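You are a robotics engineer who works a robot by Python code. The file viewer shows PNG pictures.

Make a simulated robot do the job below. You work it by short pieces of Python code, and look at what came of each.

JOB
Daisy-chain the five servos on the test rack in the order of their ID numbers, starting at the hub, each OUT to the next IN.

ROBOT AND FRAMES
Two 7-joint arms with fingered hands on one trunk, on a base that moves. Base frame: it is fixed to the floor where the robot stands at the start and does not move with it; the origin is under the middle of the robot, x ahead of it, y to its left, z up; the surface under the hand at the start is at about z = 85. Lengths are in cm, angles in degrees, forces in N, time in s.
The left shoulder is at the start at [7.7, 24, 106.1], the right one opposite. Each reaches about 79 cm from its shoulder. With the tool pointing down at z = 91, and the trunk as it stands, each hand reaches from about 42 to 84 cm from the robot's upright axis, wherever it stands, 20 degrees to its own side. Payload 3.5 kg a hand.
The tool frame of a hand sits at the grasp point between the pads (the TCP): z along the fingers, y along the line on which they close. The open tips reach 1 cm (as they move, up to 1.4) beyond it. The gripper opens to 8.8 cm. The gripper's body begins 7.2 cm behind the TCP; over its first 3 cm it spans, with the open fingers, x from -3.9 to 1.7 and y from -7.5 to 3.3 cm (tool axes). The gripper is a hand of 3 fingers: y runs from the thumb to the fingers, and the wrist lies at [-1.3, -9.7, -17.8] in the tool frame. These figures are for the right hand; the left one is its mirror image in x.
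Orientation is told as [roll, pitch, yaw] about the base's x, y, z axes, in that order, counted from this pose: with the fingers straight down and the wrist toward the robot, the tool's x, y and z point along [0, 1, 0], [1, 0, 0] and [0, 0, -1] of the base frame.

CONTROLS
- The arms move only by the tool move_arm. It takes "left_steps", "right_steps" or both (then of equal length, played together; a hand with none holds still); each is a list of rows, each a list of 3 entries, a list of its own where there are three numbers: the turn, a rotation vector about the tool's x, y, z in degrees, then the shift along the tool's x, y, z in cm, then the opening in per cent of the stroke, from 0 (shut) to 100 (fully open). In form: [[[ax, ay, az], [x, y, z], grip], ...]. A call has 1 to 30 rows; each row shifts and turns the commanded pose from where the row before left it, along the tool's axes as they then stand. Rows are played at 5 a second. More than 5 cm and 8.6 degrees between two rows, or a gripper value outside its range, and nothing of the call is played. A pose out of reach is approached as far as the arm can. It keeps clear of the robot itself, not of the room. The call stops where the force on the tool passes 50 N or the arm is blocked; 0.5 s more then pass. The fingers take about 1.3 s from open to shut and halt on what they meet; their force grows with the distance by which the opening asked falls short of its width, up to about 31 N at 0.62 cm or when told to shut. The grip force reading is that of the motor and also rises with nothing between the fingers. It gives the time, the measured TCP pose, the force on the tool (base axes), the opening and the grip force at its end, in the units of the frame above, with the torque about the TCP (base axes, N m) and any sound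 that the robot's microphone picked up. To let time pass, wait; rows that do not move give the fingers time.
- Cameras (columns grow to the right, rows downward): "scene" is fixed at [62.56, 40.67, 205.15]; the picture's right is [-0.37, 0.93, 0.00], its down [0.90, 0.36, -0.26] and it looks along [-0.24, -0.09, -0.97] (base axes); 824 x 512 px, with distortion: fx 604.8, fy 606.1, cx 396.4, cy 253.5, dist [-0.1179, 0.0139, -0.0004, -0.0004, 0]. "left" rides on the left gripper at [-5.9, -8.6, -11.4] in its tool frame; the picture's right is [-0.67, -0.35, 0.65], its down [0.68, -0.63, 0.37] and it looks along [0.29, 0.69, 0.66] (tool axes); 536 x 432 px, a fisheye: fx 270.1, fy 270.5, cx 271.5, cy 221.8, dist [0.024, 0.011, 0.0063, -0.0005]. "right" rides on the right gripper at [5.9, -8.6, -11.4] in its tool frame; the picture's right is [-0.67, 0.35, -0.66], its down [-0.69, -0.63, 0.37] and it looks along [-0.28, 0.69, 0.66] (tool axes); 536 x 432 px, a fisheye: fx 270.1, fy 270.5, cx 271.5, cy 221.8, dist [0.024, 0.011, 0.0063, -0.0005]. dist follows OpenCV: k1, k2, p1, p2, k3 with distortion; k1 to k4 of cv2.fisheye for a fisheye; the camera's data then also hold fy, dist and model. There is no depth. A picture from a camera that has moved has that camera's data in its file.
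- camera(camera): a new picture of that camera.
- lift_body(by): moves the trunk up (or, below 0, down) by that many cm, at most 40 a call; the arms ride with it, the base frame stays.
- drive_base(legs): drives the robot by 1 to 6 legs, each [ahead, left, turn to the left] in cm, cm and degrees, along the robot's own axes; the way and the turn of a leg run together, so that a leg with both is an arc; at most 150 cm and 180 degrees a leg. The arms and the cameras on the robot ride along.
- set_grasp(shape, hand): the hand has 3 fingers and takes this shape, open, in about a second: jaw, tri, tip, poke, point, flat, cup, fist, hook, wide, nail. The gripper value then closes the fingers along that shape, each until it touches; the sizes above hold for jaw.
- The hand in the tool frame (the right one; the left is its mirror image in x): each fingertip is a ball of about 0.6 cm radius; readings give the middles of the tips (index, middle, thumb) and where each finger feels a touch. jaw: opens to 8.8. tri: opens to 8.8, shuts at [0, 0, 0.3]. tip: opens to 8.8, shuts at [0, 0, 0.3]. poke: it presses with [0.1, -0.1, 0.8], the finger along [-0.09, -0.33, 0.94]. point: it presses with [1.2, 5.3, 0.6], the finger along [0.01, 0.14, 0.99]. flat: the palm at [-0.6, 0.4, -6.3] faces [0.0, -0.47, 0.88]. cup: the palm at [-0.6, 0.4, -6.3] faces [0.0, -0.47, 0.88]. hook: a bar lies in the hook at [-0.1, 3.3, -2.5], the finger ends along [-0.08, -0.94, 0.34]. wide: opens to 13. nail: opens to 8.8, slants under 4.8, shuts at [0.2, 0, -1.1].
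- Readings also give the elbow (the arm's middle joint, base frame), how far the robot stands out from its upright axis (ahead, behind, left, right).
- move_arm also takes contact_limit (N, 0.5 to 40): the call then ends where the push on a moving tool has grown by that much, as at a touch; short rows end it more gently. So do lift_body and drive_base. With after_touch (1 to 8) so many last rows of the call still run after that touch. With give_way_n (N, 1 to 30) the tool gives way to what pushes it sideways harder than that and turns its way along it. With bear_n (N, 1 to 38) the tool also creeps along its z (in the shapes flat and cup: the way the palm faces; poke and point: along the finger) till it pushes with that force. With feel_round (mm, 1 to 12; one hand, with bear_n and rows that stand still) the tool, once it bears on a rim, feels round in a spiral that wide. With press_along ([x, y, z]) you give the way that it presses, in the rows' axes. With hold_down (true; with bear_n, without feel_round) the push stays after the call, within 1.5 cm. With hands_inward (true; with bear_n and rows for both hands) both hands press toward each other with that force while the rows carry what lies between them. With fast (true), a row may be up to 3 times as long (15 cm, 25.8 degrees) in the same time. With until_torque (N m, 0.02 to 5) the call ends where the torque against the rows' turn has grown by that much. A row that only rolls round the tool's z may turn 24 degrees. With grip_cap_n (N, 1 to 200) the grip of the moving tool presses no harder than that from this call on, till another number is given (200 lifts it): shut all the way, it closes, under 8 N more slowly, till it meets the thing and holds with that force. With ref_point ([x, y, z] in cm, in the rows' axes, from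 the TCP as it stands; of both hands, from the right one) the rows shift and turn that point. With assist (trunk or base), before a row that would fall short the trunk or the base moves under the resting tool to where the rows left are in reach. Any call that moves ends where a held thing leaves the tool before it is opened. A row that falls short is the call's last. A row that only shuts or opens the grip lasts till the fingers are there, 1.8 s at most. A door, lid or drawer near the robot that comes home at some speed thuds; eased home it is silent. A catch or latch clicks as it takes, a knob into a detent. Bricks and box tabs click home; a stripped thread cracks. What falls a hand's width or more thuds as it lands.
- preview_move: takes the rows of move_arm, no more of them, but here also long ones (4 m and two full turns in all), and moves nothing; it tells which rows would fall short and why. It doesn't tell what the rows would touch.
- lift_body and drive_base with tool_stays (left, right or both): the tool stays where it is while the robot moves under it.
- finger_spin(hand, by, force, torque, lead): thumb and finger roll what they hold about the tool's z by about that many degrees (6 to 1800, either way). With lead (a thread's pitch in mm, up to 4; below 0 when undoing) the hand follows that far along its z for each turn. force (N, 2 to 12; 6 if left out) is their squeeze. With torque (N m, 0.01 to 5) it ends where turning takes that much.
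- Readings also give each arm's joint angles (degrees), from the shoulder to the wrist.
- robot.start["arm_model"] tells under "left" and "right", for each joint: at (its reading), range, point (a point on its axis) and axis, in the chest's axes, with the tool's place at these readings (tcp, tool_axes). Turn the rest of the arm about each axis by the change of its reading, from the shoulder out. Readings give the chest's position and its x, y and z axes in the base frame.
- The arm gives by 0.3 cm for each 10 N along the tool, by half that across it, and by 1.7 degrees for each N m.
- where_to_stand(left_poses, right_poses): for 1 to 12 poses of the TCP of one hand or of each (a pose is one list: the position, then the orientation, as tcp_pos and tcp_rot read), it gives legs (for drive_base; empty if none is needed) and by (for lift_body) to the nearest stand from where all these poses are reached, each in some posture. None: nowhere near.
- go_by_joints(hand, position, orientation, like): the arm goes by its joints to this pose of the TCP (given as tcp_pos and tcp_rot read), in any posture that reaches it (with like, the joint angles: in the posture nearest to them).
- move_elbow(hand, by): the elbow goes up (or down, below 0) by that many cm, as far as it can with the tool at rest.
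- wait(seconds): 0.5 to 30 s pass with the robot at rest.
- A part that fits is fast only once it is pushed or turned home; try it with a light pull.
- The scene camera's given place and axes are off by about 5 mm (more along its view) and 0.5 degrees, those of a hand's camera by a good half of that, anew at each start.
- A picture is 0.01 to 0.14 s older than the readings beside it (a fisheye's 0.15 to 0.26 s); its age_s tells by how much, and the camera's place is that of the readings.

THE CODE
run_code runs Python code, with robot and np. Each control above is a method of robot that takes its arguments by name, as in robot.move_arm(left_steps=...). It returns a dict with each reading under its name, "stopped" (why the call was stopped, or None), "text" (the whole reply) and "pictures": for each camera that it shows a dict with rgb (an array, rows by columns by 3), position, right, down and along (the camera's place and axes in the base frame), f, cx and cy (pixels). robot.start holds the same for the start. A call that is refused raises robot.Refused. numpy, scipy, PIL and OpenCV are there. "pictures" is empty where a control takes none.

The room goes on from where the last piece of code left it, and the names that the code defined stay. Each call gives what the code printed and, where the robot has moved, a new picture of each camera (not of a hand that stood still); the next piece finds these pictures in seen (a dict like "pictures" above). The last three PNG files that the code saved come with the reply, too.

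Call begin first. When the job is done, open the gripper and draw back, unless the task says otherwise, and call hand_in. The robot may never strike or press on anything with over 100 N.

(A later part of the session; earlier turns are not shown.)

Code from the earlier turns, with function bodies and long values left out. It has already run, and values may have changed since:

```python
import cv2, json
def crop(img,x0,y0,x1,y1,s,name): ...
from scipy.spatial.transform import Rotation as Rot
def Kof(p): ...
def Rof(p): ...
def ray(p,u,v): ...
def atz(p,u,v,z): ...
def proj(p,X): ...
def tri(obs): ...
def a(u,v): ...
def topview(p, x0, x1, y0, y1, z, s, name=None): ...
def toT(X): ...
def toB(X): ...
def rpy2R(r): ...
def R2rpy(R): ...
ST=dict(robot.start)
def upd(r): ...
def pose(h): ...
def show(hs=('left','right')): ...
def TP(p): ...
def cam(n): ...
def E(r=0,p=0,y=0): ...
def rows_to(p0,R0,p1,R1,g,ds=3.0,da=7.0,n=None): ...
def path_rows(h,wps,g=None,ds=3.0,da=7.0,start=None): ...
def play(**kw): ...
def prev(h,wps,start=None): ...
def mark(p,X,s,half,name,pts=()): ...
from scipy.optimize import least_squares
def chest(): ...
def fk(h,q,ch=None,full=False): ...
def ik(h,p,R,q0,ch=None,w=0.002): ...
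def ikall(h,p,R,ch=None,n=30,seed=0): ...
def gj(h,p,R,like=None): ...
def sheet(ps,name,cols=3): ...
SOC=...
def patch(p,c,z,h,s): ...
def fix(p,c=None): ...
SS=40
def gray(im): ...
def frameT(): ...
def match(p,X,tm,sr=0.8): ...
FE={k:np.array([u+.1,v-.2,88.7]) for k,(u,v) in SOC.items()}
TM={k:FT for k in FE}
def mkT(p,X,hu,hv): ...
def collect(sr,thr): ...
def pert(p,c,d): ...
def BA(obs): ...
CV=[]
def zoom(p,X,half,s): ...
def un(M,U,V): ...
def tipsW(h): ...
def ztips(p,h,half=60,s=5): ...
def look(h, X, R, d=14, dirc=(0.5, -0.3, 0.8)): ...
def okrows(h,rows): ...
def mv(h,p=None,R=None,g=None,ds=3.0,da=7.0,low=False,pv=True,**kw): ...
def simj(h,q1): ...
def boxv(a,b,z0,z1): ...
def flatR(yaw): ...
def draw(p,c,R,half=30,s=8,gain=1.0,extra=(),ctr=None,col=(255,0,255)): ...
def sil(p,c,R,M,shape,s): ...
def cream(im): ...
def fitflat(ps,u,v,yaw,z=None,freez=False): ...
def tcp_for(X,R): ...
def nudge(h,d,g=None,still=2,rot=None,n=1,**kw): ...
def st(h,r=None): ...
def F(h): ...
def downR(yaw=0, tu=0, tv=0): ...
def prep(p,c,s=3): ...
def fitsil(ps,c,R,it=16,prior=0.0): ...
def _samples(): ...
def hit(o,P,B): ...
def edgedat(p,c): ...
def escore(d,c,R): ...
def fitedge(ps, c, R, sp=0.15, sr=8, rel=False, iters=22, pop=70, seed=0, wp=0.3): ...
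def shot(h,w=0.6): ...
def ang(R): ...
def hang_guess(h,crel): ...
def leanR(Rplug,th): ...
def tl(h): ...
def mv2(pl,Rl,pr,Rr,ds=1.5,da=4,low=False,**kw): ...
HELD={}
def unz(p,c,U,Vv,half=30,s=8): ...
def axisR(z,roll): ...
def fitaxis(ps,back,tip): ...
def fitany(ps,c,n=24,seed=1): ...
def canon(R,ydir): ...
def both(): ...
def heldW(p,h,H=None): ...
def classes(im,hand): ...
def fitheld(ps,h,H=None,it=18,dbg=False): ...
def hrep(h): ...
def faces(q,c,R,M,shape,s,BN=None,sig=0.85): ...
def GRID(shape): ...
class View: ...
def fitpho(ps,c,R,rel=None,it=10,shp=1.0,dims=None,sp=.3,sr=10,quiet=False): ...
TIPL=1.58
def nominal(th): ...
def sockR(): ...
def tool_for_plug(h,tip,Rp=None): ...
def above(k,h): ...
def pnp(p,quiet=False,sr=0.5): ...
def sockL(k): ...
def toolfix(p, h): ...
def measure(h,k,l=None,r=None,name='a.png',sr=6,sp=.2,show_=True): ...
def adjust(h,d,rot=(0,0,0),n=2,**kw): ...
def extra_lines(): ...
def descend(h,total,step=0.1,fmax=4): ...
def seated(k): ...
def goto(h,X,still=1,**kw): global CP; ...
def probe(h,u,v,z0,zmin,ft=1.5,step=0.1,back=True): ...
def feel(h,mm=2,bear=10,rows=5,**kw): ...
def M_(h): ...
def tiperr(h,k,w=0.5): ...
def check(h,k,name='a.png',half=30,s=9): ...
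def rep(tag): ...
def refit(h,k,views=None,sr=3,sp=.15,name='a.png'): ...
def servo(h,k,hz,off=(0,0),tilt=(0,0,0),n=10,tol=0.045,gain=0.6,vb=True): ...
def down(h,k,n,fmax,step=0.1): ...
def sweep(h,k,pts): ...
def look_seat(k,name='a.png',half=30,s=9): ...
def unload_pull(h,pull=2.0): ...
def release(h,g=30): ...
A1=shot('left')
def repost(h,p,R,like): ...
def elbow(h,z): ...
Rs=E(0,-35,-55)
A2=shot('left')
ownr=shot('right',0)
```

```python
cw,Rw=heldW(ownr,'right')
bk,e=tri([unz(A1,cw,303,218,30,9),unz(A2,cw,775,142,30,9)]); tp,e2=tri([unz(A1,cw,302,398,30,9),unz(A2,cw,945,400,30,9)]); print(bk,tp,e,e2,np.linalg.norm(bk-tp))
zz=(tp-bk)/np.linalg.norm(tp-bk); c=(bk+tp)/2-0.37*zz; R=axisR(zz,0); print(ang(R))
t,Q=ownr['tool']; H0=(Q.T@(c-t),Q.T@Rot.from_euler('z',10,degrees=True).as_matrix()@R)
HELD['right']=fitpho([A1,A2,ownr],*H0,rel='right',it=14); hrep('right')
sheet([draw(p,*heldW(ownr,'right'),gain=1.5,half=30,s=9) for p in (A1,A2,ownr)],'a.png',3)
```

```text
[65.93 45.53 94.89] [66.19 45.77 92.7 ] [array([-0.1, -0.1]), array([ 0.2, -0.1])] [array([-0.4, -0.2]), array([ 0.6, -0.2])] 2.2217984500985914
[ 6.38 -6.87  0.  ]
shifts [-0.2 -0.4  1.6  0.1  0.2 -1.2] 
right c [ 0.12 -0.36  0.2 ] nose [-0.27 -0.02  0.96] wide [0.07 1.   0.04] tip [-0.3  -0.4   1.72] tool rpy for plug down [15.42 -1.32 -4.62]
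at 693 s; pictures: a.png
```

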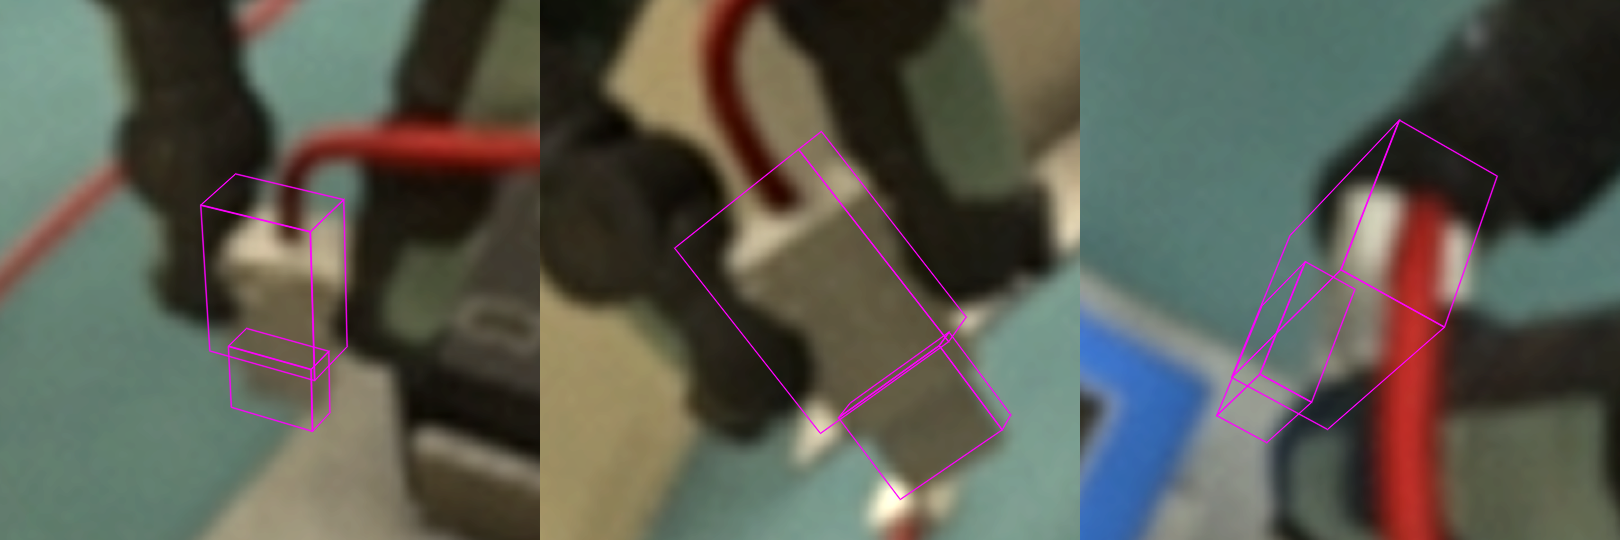

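```python
mv('right',[67.6,47.0,91.6],E(27,-3,-6),ds=0.7,low=True)
B1=pnp(shot('left'))
mv('left',[66,58,95],E(0,-35,-30)); B2=pnp(shot('left'))
mv('left',[61,56,95],E(0,-38,-5)); B3=pnp(shot('left')); Bo=pnp(shot('right',0)); st('right')
CTR=above('oh',1.9)
def grid(im,step=100):
    im=im.copy()
    for x in range(step,im.shape[1],step):
        for y in range(step,im.shape[0],step): cv2.drawMarker(im,(x,y),(0,255,255),cv2.MARKER_CROSS,7,1)
    return im
BV=[B1,B2,B3,Bo]
sheet([grid(draw(p,CTR,None,gain=1.7,half=30,s=10,extra=[sockL('oh')])) for p in BV],'a.png',2)
```

```text
pnp left ['i5', 'LH', 'L4'] [-0.    0.1  -0.07 -0.   -0.01  0.03] rms 0.05
pnp: few features 1
pnp: few features 1
pnp right ['i4', 'o4', 'LH', 'L4'] [ 0.01  0.   -0.03  0.03 -0.01 -0.06] rms 0.0425
[67.41 46.89 91.67] [27.2 -2.8 -5.8] F [ 0.45 -0.96  0.3 ] open 0.0 g 5.8 tips [ 0.09  0.61  0.37 -0.46 -1.17  0.31] []
at 698 s; pictures: scene, right, left, a.png
```

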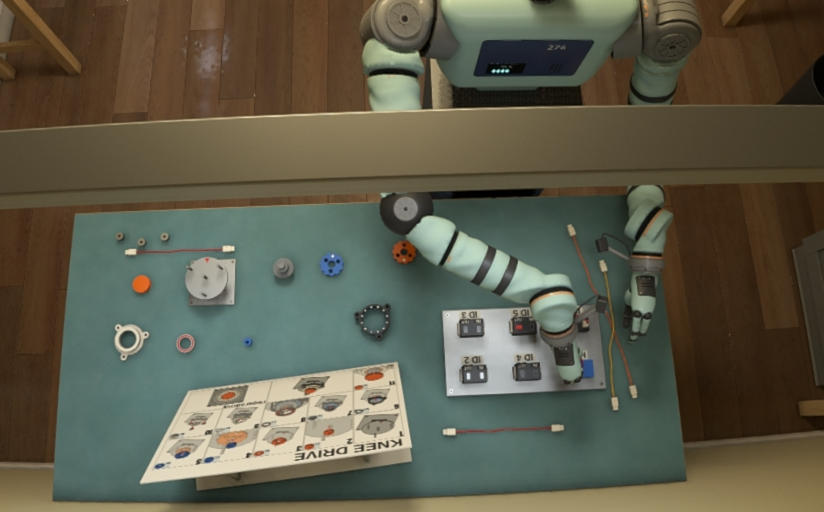

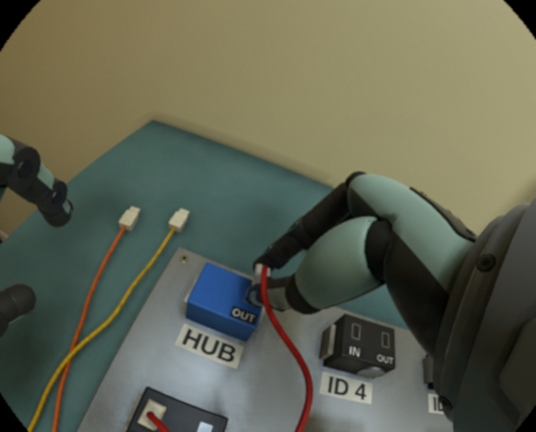

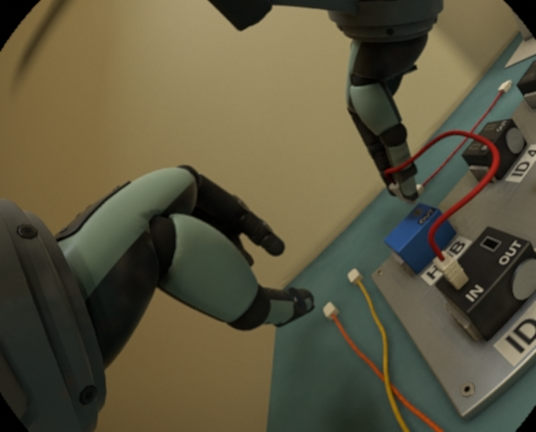

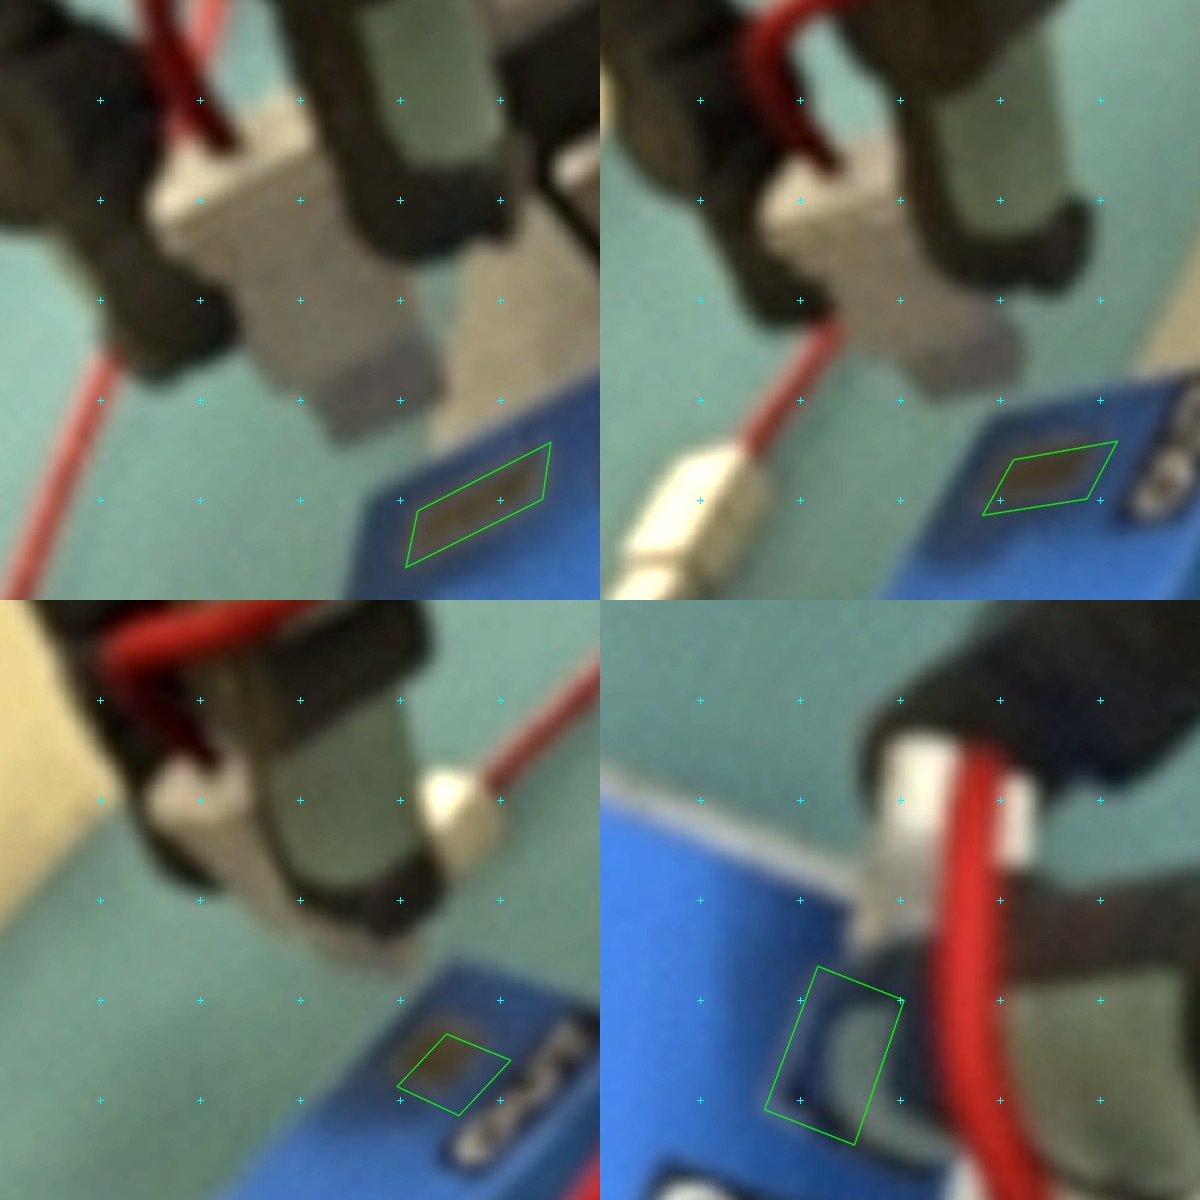

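```python
GOOD=[pnp(p,True) for p in CV]
def bestview(X):
    b=None
    for q in GOOD:
        d=X-q['position']; uv=proj(q,X)[0]
        if not(25<uv[0]<510 and 25<uv[1]<407): continue
        if (q['hand']=='left' and uv[0]<350) or (q['hand']=='right' and uv[0]>190): continue
        sc=-d[2]/np.linalg.norm(d)**2
        if b is None or sc>b[0]: b=(sc,q)
    return b[1]
ims=[]
for k in list(SOC)+['o5']:
    X=(FE[k] if k!='o5' else FE['i5']+[0.02,-2.6,0])+[-1.6,0,0]; q=bestview(X)
    FE['T'+k]=X; TM['T'+k]=mkT(q,X,0.45,0.85 if k[0]=='o' else 0.6); ims.append(cv2.resize(TM['T'+k].astype(np.uint8),(136,72)))
for k in ('L1','LH','L2','L3','L4','L5'):
    TM[k]=mkT(bestview(FE[k]),FE[k],0.8,2.0); ims.append(cv2.resize(TM[k].astype(np.uint8),(136,72)))
sheet(ims,'b.png',6)
USED={'i1'}
def pnp(p,quiet=False,sr=0.5):
    q=fix(p); ob=[]
    for k,X in FE.items():
        d=X-q['position']; D=np.linalg.norm(d)
        if D>36 or k in USED: continue
        el=-d[2]/D
        if el<0.2: continue
        # blur the template as this view would blur it
        sg=0.8*D/270*SS; sr_=sg/el; hd=d[:2]/np.linalg.norm(d[:2]); e1=np.array([-hd[1],-hd[0]]); e2=np.array([e1[1],-e1[0]])
        b0=0.8*13/270*SS; C=max(sr_**2-b0**2,.1)*np.outer(e1,e1)+max(sg**2-b0**2,.1)*np.outer(e2,e2)
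        n=int(2.5*sr_)+1; yy,xx=np.mgrid[-n:n+1,-n:n+1]; P=np.stack([xx,yy],-1); Kn=np.exp(-.5*np.einsum('...i,ij,...j',P,np.linalg.inv(C),P)); Kn/=Kn.sum()
        m=match(q,X,cv2.filter2D(TM[k],-1,Kn.astype(np.float32),borderType=cv2.BORDER_REPLICATE),sr)
        if m and m[0]>(0.72 if k[0] in 'io' else 0.88): ob.append((k,X,m[2]))
    if len(ob)<1: print('pnp: no features'); return q
    P=np.array([o[1] for o in ob]); U=np.array([o[2] for o in ob])
    def f(d): return np.r_[((proj(pert(q,None,d),P)-U)/0.25).ravel(),d/np.array([.1]*3+[.15]*3)]
    s=least_squares(f,np.zeros(6),loss='cauchy')
    if not quiet or len(ob)<3: print('pnp',p['hand'],[o[0] for o in ob],s.x,'rms',(np.sqrt((s.fun[:-6]**2).mean())*.25).round(2))
    out=pert(q,None,s.x); out['d']=s.x+p.get('d',0); return out
CK={'A':(.36,.6,-.84),'B':(.36,-.6,-.84),'C':(-.36,-.6,-.84),'D':(-.36,.6,-.84),'E':(0,0,-.84),'a':(.36,.6,.84),'b':(.36,-.6,.84),'c':(-.36,-.6,.84),'d':(-.36,.6,.84),'na':(.195,.475,1.58),'nb':(.195,-.475,1.58),'nc':(-.195,-.475,1.58),'nd':(-.195,.475,1.58)}
def fitclicks(views,clicks,ctr,c,R,half=30,s=10,drawn=None):
    ob=[(q,np.array(CK[k]),np.array(unz(dv,ctr,U,Vv,half,s)[1:])) for q,dv,cl in zip(views,drawn or views,clicks) for k,(U,Vv) in cl.items()]
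    mk=lambda x:(c+x[:3],Rot.from_rotvec(x[3:]).as_matrix()@R)
    def f(x):
        a,B=mk(x); return np.concatenate([proj(q,a+B@X)[0]-uv for q,X,uv in ob])
    s_=least_squares(f,np.zeros(6),loss='soft_l1',f_scale=.7); print('click res',s_.fun.round(1)); return mk(s_.x)
BW=[pnp(p) for p in BV]
cl=[dict(A=(152,222),B=(318,140),C=(295,92),E=(232,152),a=(272,405),na=(340,448),nb=(447,397)),dict(A=(165,225),E=(235,168),a=(275,360),na=(335,405),nb=(422,385)),dict(A=(148,205),E=(212,165),nb=(405,375)),dict(B=(288,228),C=(432,265),A=(293,133))]
c,R=fitclicks(BW,cl,CTR,CTR,downR(),drawn=BV); print(c+TIPL*R[:,2]-above('oh',0),ang(R))
c,R=fitpho(BW,c,R,shp=0.2,sp=.08,sr=3,it=8); print(c+TIPL*R[:,2]-above('oh',0),ang(R))
sheet([draw(p,c,R,gain=1.7,half=30,s=9,extra=[sockL('oh')]) for p in BW],'a.png',2)
```

```text
pnp left ['o4', 'i5', 'LH', 'L4', 'Toh', 'Ti2', 'Ti4', 'To4'] [-0.01  0.    0.   -0.01 -0.02  0.02] rms 0.1
pnp left ['LH', 'Ti2', 'Ti4', 'To4'] [-0.07  0.05 -0.05  0.    0.01 -0.04] rms 0.08
pnp left ['o1', 'Ti1', 'To1', 'To4'] [-0.04 -0.   -0.21 -0.03 -0.01  0.08] rms 0.06
pnp right ['i4', 'o4', 'LH', 'L4', 'Toh', 'Ti4', 'To4'] [-0.   -0.    0.01  0.    0.04 -0.  ] rms 0.06
click res [-0.2  0.2 -0.8 -0.3 -0.1 -1.1 -0.9  0.  -0.  -0.2 -0.7  0.7  0.7 -0.3 -0.6  0.1 -0.3  0.4 -0.8  0.5 -0.8 -0.   0.7 -0.5 -0.1  0.4  0.4  0.8  1.8
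  0.2  0.3 10.  -1.   7.4  1.1 -0.1]
[ 0.21 -0.32  0.81] [ -9.3  -10.    15.57]
shifts [ 0.1 -0.  -0.   0.  -0.   0.1  0.1 -0. ] 
[ 0.22 -0.36  0.77] [-10.75  -8.36  21.35]
at 698 s; pictures: b.png, a.png
```

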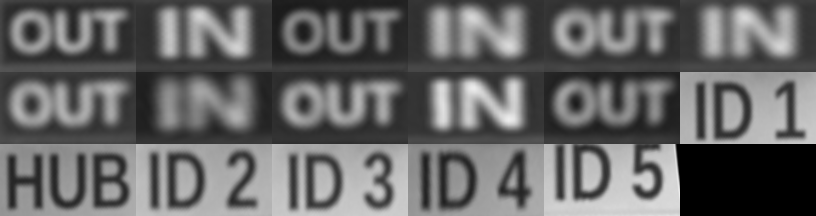

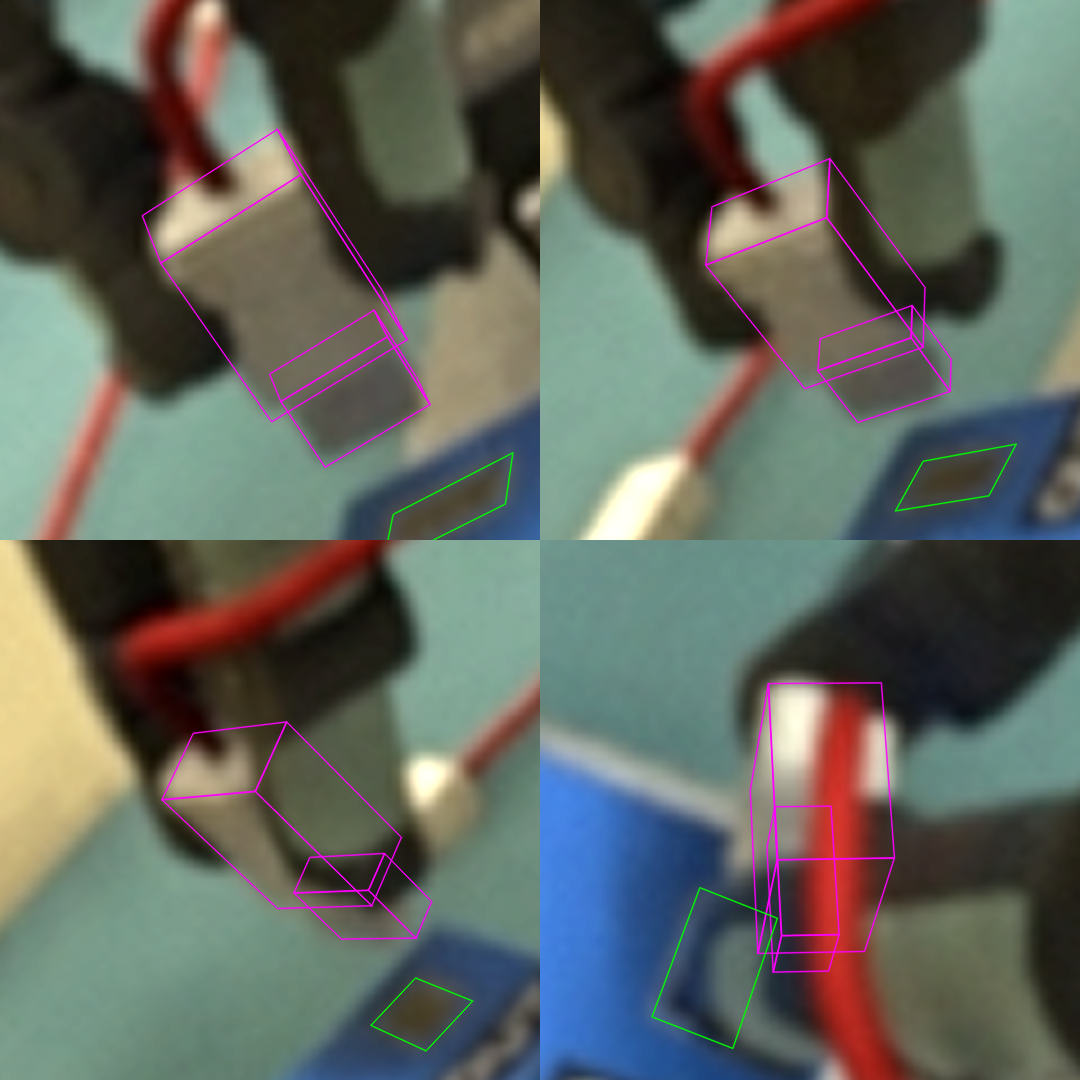

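```python
R=downR(18,-10,-9); t,Q=toolfix(BW[3],'right'); HELD['right']=(Q.T@(c-t),Q.T@R); hrep('right')
pr,Qr=tool_for_plug('right',above('oh',0.8)); mv('right',pr,Qr,ds=0.5,da=3,low=True)
B3=pnp(shot('left')); mv('left',[66,58,95],E(0,-35,-30)); B2=pnp(shot('left')); mv('left',[71,54.5,93.5],E(0,-35,-55)); B1=pnp(shot('left'))
refit('right','oh',views=[B1,B2,B3],sr=5); st('right')
```

```text
right c [-0.44 -0.06  0.59] nose [-0.53  0.16  0.83] wide [0.41 0.91 0.08] tip [-1.28  0.2   1.89] tool rpy for plug down [ 32.84   9.44 -22.75]
pnp left ['o1', 'Toh', 'Ti1', 'To1', 'Ti4', 'To4'] [-0.04 -0.03 -0.21 -0.02  0.02  0.1 ] rms 0.06
pnp left ['LH', 'Ti2', 'Ti4', 'To4'] [ 0.04  0.03  0.01 -0.   -0.02  0.08] rms 0.3
pnp left ['i5', 'LH', 'L4', 'Toh', 'Ti2', 'Ti3', 'Ti4', 'To4'] [-0.01  0.12 -0.01 -0.01 -0.02 -0.09] rms 0.07
right c [-0.27 -0.12  0.3 ] nose [-0.52  0.09  0.85] wide [0.39 0.91 0.14] tip [-1.08  0.02  1.63] tool rpy for plug down [ 31.19   5.34 -24.11]
tip [-0.11  0.3   0.95] [3.05 2.88 1.31]
[67.62 47.14 91.59] [ 32.8   9.2 -22. ] F [0.21 0.23 0.  ] open 0.0 g 6.3 tips [ 0.09  0.61  0.37 -0.46 -1.17  0.31] []
at 705 s; pictures: scene, right, left
```

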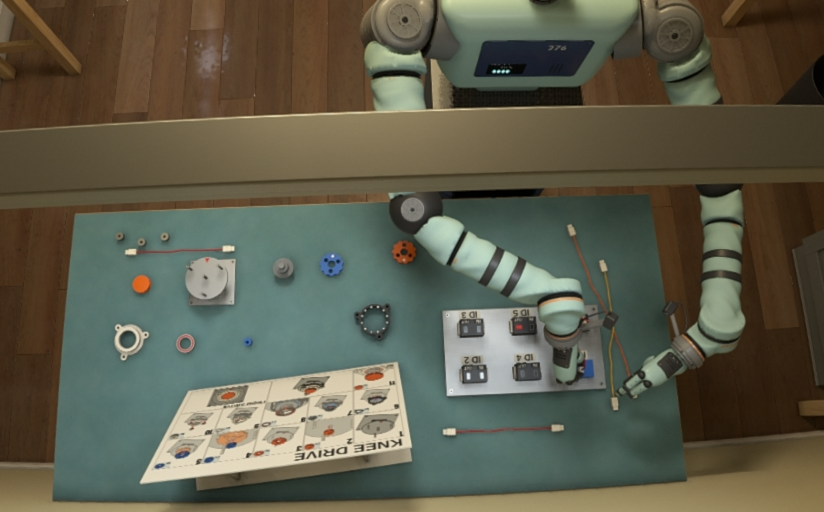

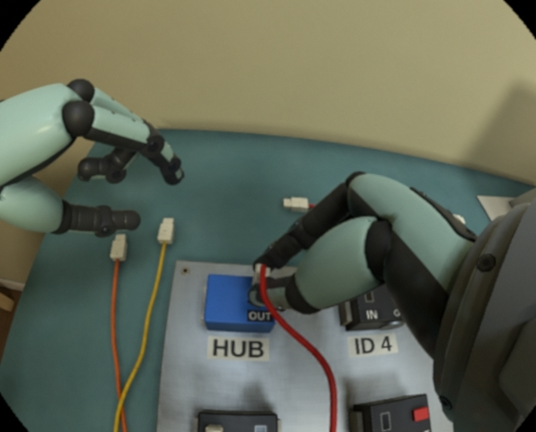

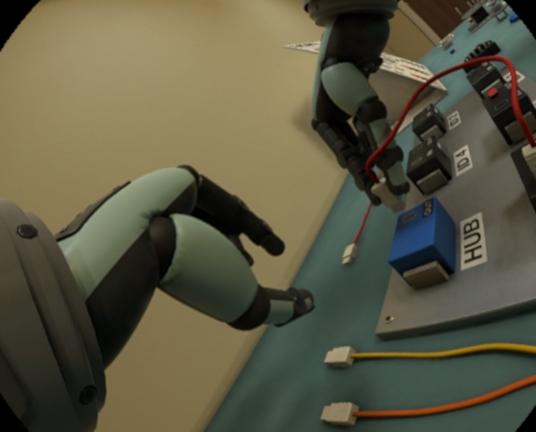

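```python
_sheet=sheet
def sheet(ps,name,cols=3):
    w=(ps[0]['rgb'] if isinstance(ps[0],dict) else ps[0]).shape[1]
    if cols*w>1900: cols=2 if len(ps)==4 else 1900//w
    _sheet(list(ps),name,cols)
refit('right','oh',views=[B1,B2,B3],sr=4)
```

```text
right c [-0.27 -0.14  0.28] nose [-0.53  0.11  0.84] wide [0.43 0.89 0.16] tip [-1.1   0.02  1.6 ] tool rpy for plug down [ 31.89   6.07 -26.7 ]
tip [-0.1   0.26  0.96] [2.23 2.39 3.96]
at 706 s; pictures: scene, a.png
```

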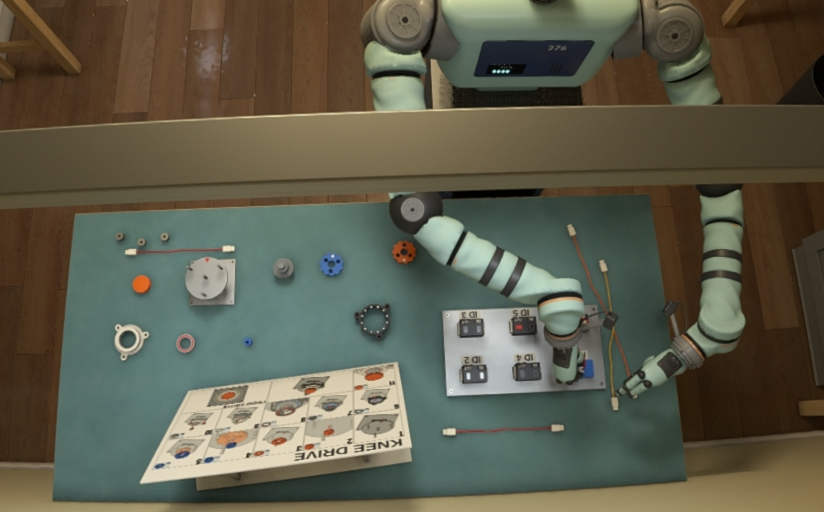

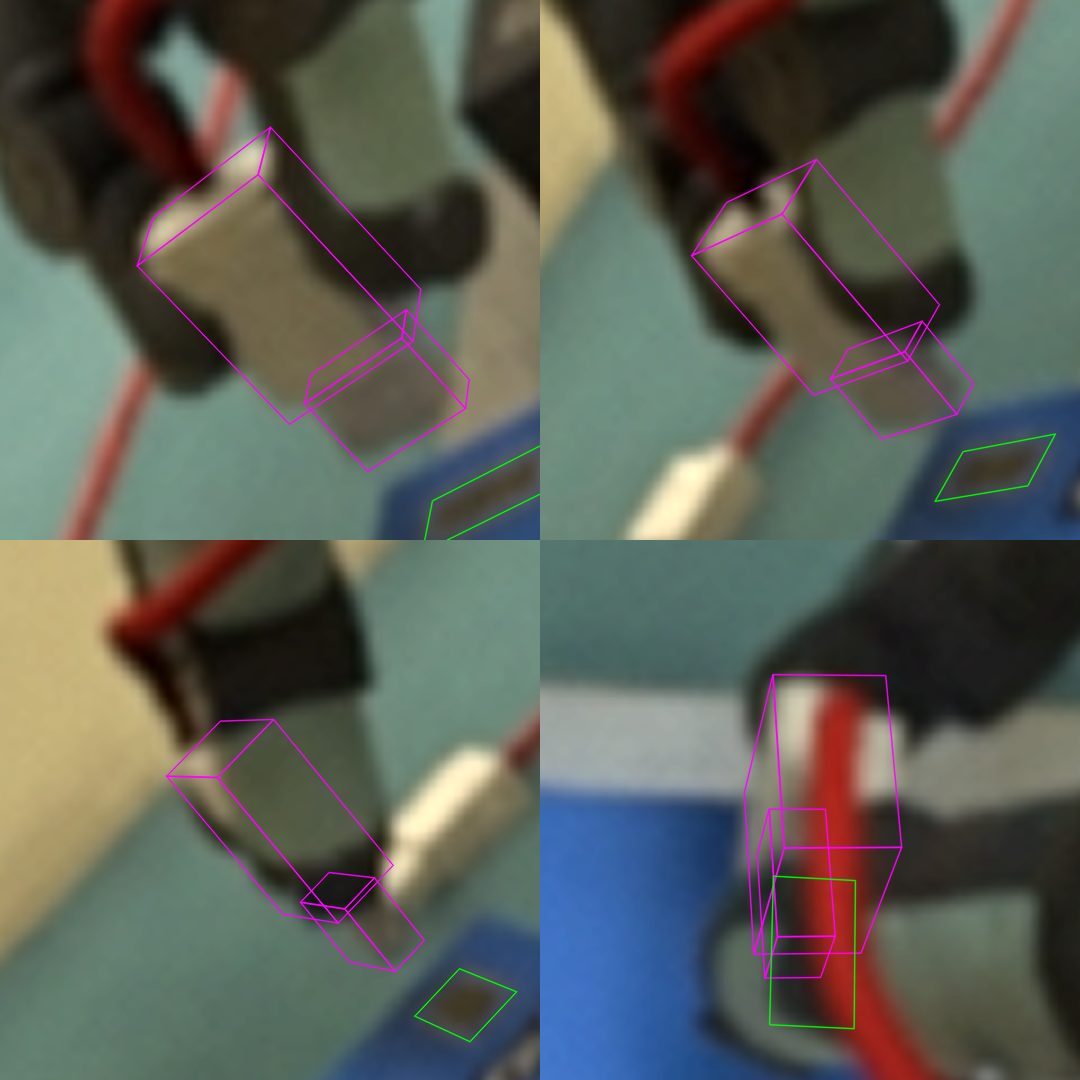

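```python
HELD['right']=(HELD['right'][0],E(31.5,6.5,-24.5).T@downR(0))
servo('right','oh',0.25,tol=0.06)
down('right','oh',8,2.0)
CP=np.zeros(3)
sweep('right','oh',[[u,0,0] for u in (-.15,-.3,-.4,-.1,.15,.3,.4,.1,0)])
check('right','oh'); st('right')
```

```text
err [-0.09  0.28  0.96] ang [2.26 1.99 1.66] F [-0.17 -0.14 -0.2 ]
err [-0.05  0.05  0.49] ang [-0.12 -0.03 -0.08] F [ 0.57 -0.69  0.1 ]
err [-0.01 -0.02  0.19] ang [-0.11 -0.05 -0.03] F [0.  0.  0.2]
tip [-0.05 -0.01  0.4 ] F [-0.08 -0.18 -0.19] []
tip [-0.1   0.04 -0.05] F [-0.07 -0.25  0.22] []
tip [-0.02 -0.23  0.11] F [-0.64  0.04  0.61] []
tip [ 0.06 -0.02  0.08] F [-0.3 -0.6  1.4] []
tip [-0.1  -0.25 -0.02] F [-0.4  -0.41  2.94] []
[-0.15  0.    0.  ] tip [ 0.01  0.04 -0.06] F [ 1.41 -0.3   2.68] []
[-0.3  0.   0. ] tip [-0.17 -0.16 -0.01] F [ 3.18 -0.74  3.73] []
[-0.4  0.   0. ] tip [-0.17 -0.18 -0.01] F [ 3.07 -0.64  3.19] []
[-0.1  0.   0. ] tip [-0.22 -0.13 -0.19] F [-0.05 -0.16  2.68] []
[0.15 0.   0.  ] tip [ 0.1   0.1  -0.34] F [-2.24 -0.07  2.18] []
[0.3 0.  0. ] tip [ 0.2  -0.03 -0.18] F [-4.16  0.15  2.45] []
[0.4 0.  0. ] tip [ 0.4  -0.02  0.  ] F [-4.38  0.62  2.18] []
[0.1 0.  0. ] tip [ 0.23 -0.02 -0.22] F [-0.54 -0.13  3.45] []
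[0 0 0] tip [ 0.18 -0.04 -0.19] F [ 0.34 -0.33  2.52] []
tip [ 0.18 -0.04 -0.2 ] [-0.06 -0.18 -0.04]
[67.87 46.87 90.43] [ 31.5   6.3 -23.9] F [0.67 0.03 3.1 ] open 0.0 g 6.5 tips [ 0.09  0.61  0.37 -0.29 -1.28  0.37] []
at 725 s; pictures: scene, right, a.png
```

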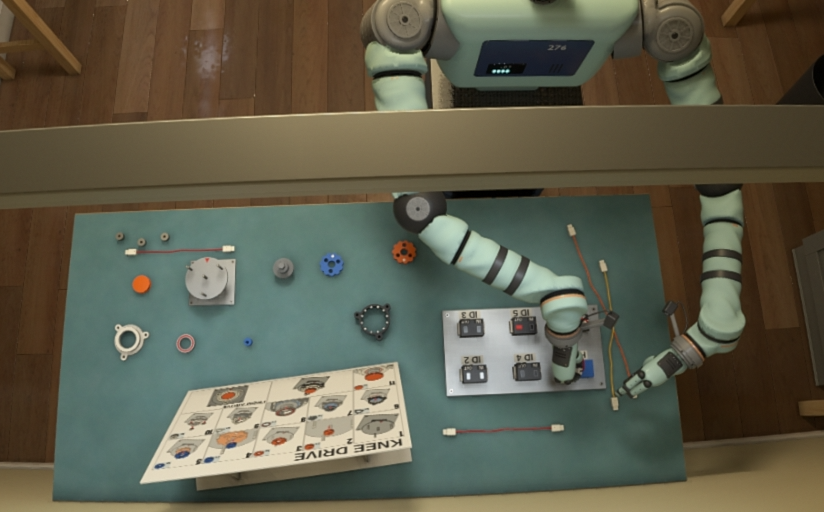

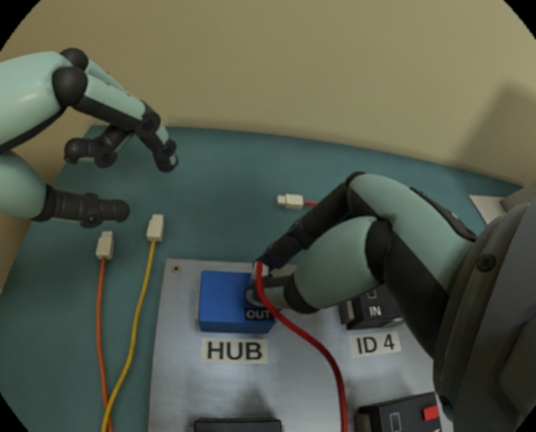

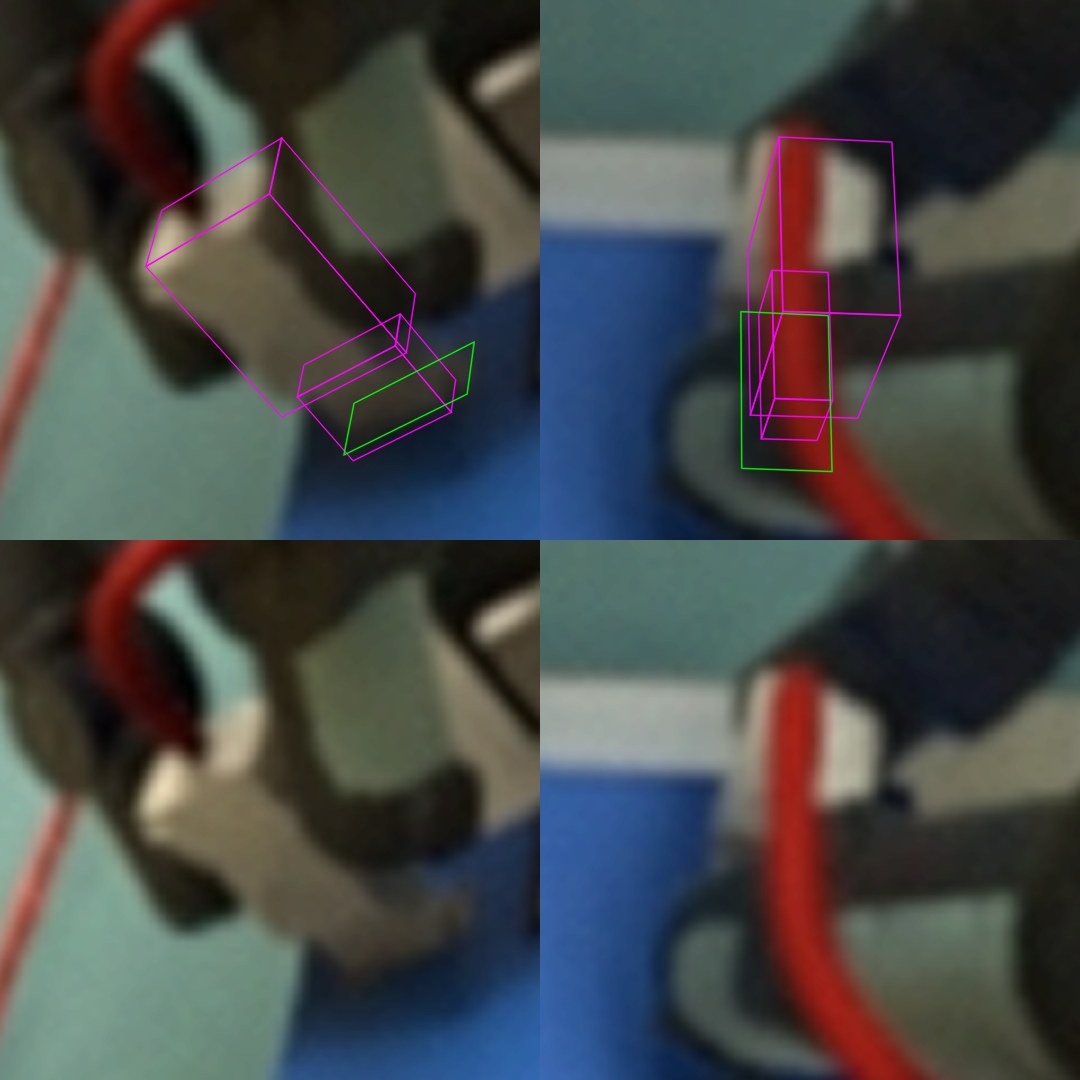

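```python
z=0
for i in range(6):
    z-=0.07; sweep('right','oh',[[(0.05 if i%2==0 else -0.25),-0.2,z]])
    if F('right')[2]>6: break
sweep('right','oh',[[-0.08,-0.2,z]])
look_seat('oh'); st('right')
```

```text
[ 0.05 -0.2  -0.07] tip [ 0.1  -0.25 -0.21] F [-0.28  1.01  3.92] []
[-0.25 -0.2  -0.14] tip [-0.11 -0.32 -0.2 ] F [2.12 0.12 4.25] []
[ 0.05 -0.2  -0.21] tip [ 0.03 -0.21 -0.16] F [-1.66  0.89  5.88] []
[-0.08 -0.2  -0.21] tip [-0.01 -0.24 -0.14] F [ 0.22 -0.01  5.07] []
[67.69 46.68 90.44] [ 31.5   6.5 -24. ] F [-0.07  0.58  5.1 ] open 0.0 g 6.5 tips [ 0.09  0.61  0.37 -0.29 -1.28  0.37] []
at 730 s; pictures: scene, a.png
```

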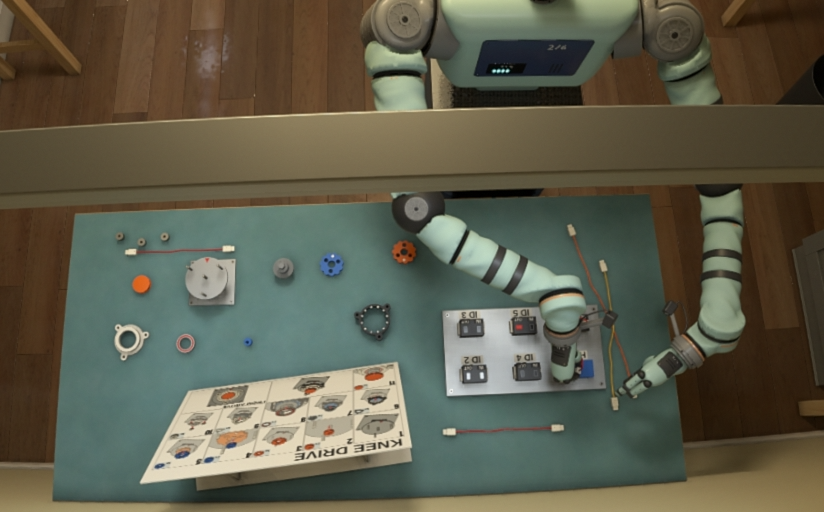

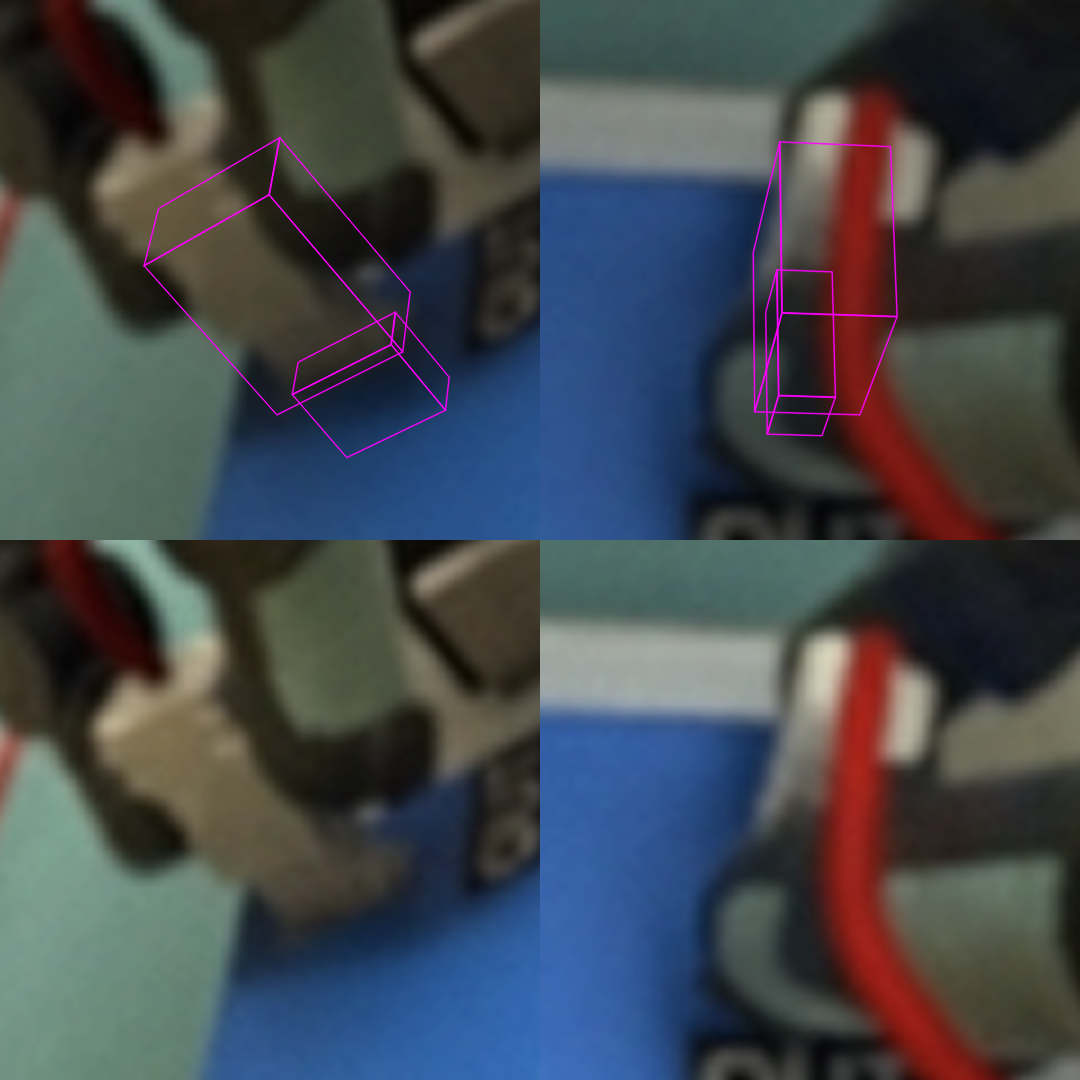

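```python
for i in range(8):
    z-=0.05; sweep('right','oh',[[(0.25 if i%2==0 else -0.45),-0.13,z]])
    if F('right')[2]>8: break
sweep('right','oh',[[-0.08,-0.13,z]])
look_seat('oh'); st('right')
```

```text
[ 0.25 -0.13 -0.26] tip [ 0.37 -0.28 -0.1 ] F [-3.08  0.16  6.09] []
[-0.45 -0.13 -0.31] tip [-0.31 -0.4  -0.31] F [ 3.79 -0.64  6.73] []
[ 0.25 -0.13 -0.36] tip [ 0.13 -0.26 -0.43] F [-2.9   0.4   7.04] []
[-0.45 -0.13 -0.41] tip [-0.19 -0.27 -0.21] F [ 4.29 -1.45  7.21] []
[ 0.25 -0.13 -0.46] tip [ 0.07 -0.2  -0.46] F [-3.48  0.62  7.21] []
[-0.45 -0.13 -0.51] tip [-0.33 -0.42 -0.28] F [ 4.54 -0.62  9.23] []
[-0.08 -0.13 -0.51] tip [-0.09 -0.18 -0.35] F [-0.61 -0.37  8.62] []
[67.55 46.76 90.22] [ 31.5   6.4 -23.8] F [-0.3  -0.19  8.8 ] open 0.0 g 6.3 tips [ 0.14  0.53  0.44 -0.2  -1.19  0.36] []
at 738 s; pictures: scene, a.png
```

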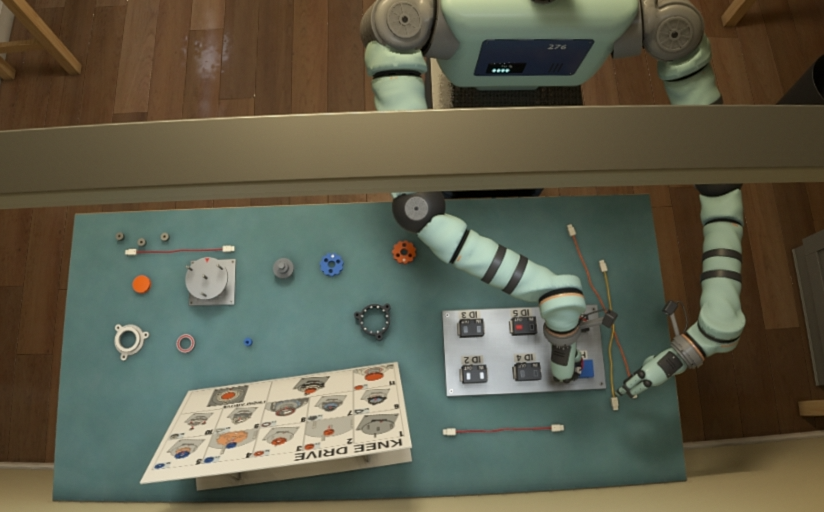

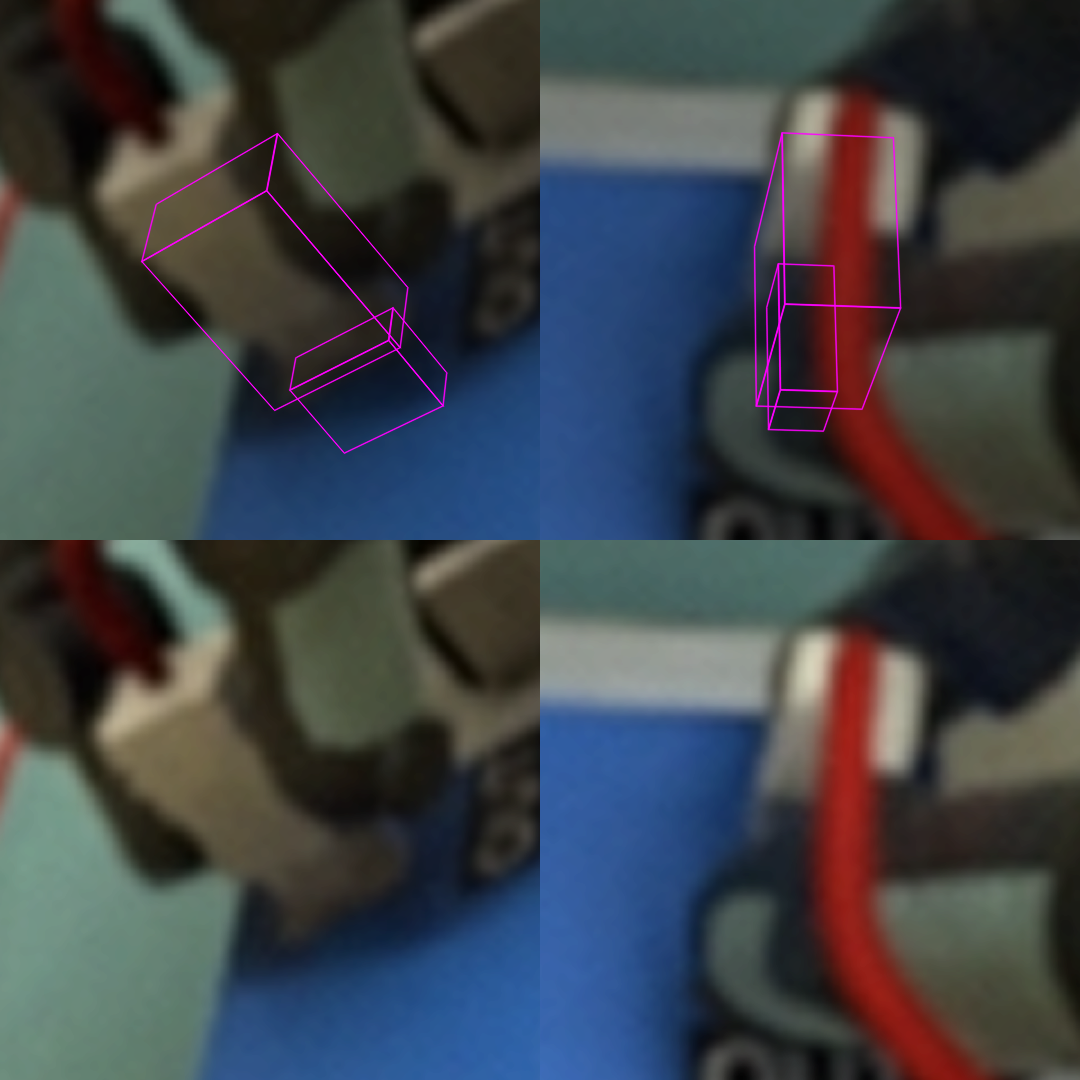

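```python
z+=0.2; sweep('right','oh',[[-0.08,-0.1,z]])
ya=0
for d in (3,3,3):
    adjust('right',[0,0,0],[0,0,d],n=1,still=2); ya+=d; print('yaw',ya)
    sweep('right','oh',[[0.12,-0.1,z],[-0.28,-0.1,z],[-0.08,-0.1,z]])
    if F('right')[2]<4: break
look_seat('oh'); st('right')
```

```text
[-0.08 -0.1  -0.31] tip [-0.08 -0.16 -0.33] F [-0.83  0.28  6.55] []
yaw 3
[ 0.12 -0.1  -0.31] tip [ 0.15 -0.02 -0.27] F [-2.8  -0.11  4.36] []
[-0.28 -0.1  -0.31] tip [-0.08 -0.33 -0.27] F [ 1.68 -0.19  4.86] []
[-0.08 -0.1  -0.31] tip [ 0.02 -0.2  -0.17] F [-0.23  0.    4.76] []
[67.72 46.73 90.31] [ 31.4   6.5 -21.1] F [-0.66 -0.26  5.3 ] open 0.0 g 6.8 tips [ 0.14  0.53  0.44 -0.21 -1.16  0.47] []
at 744 s; pictures: scene, a.png
```

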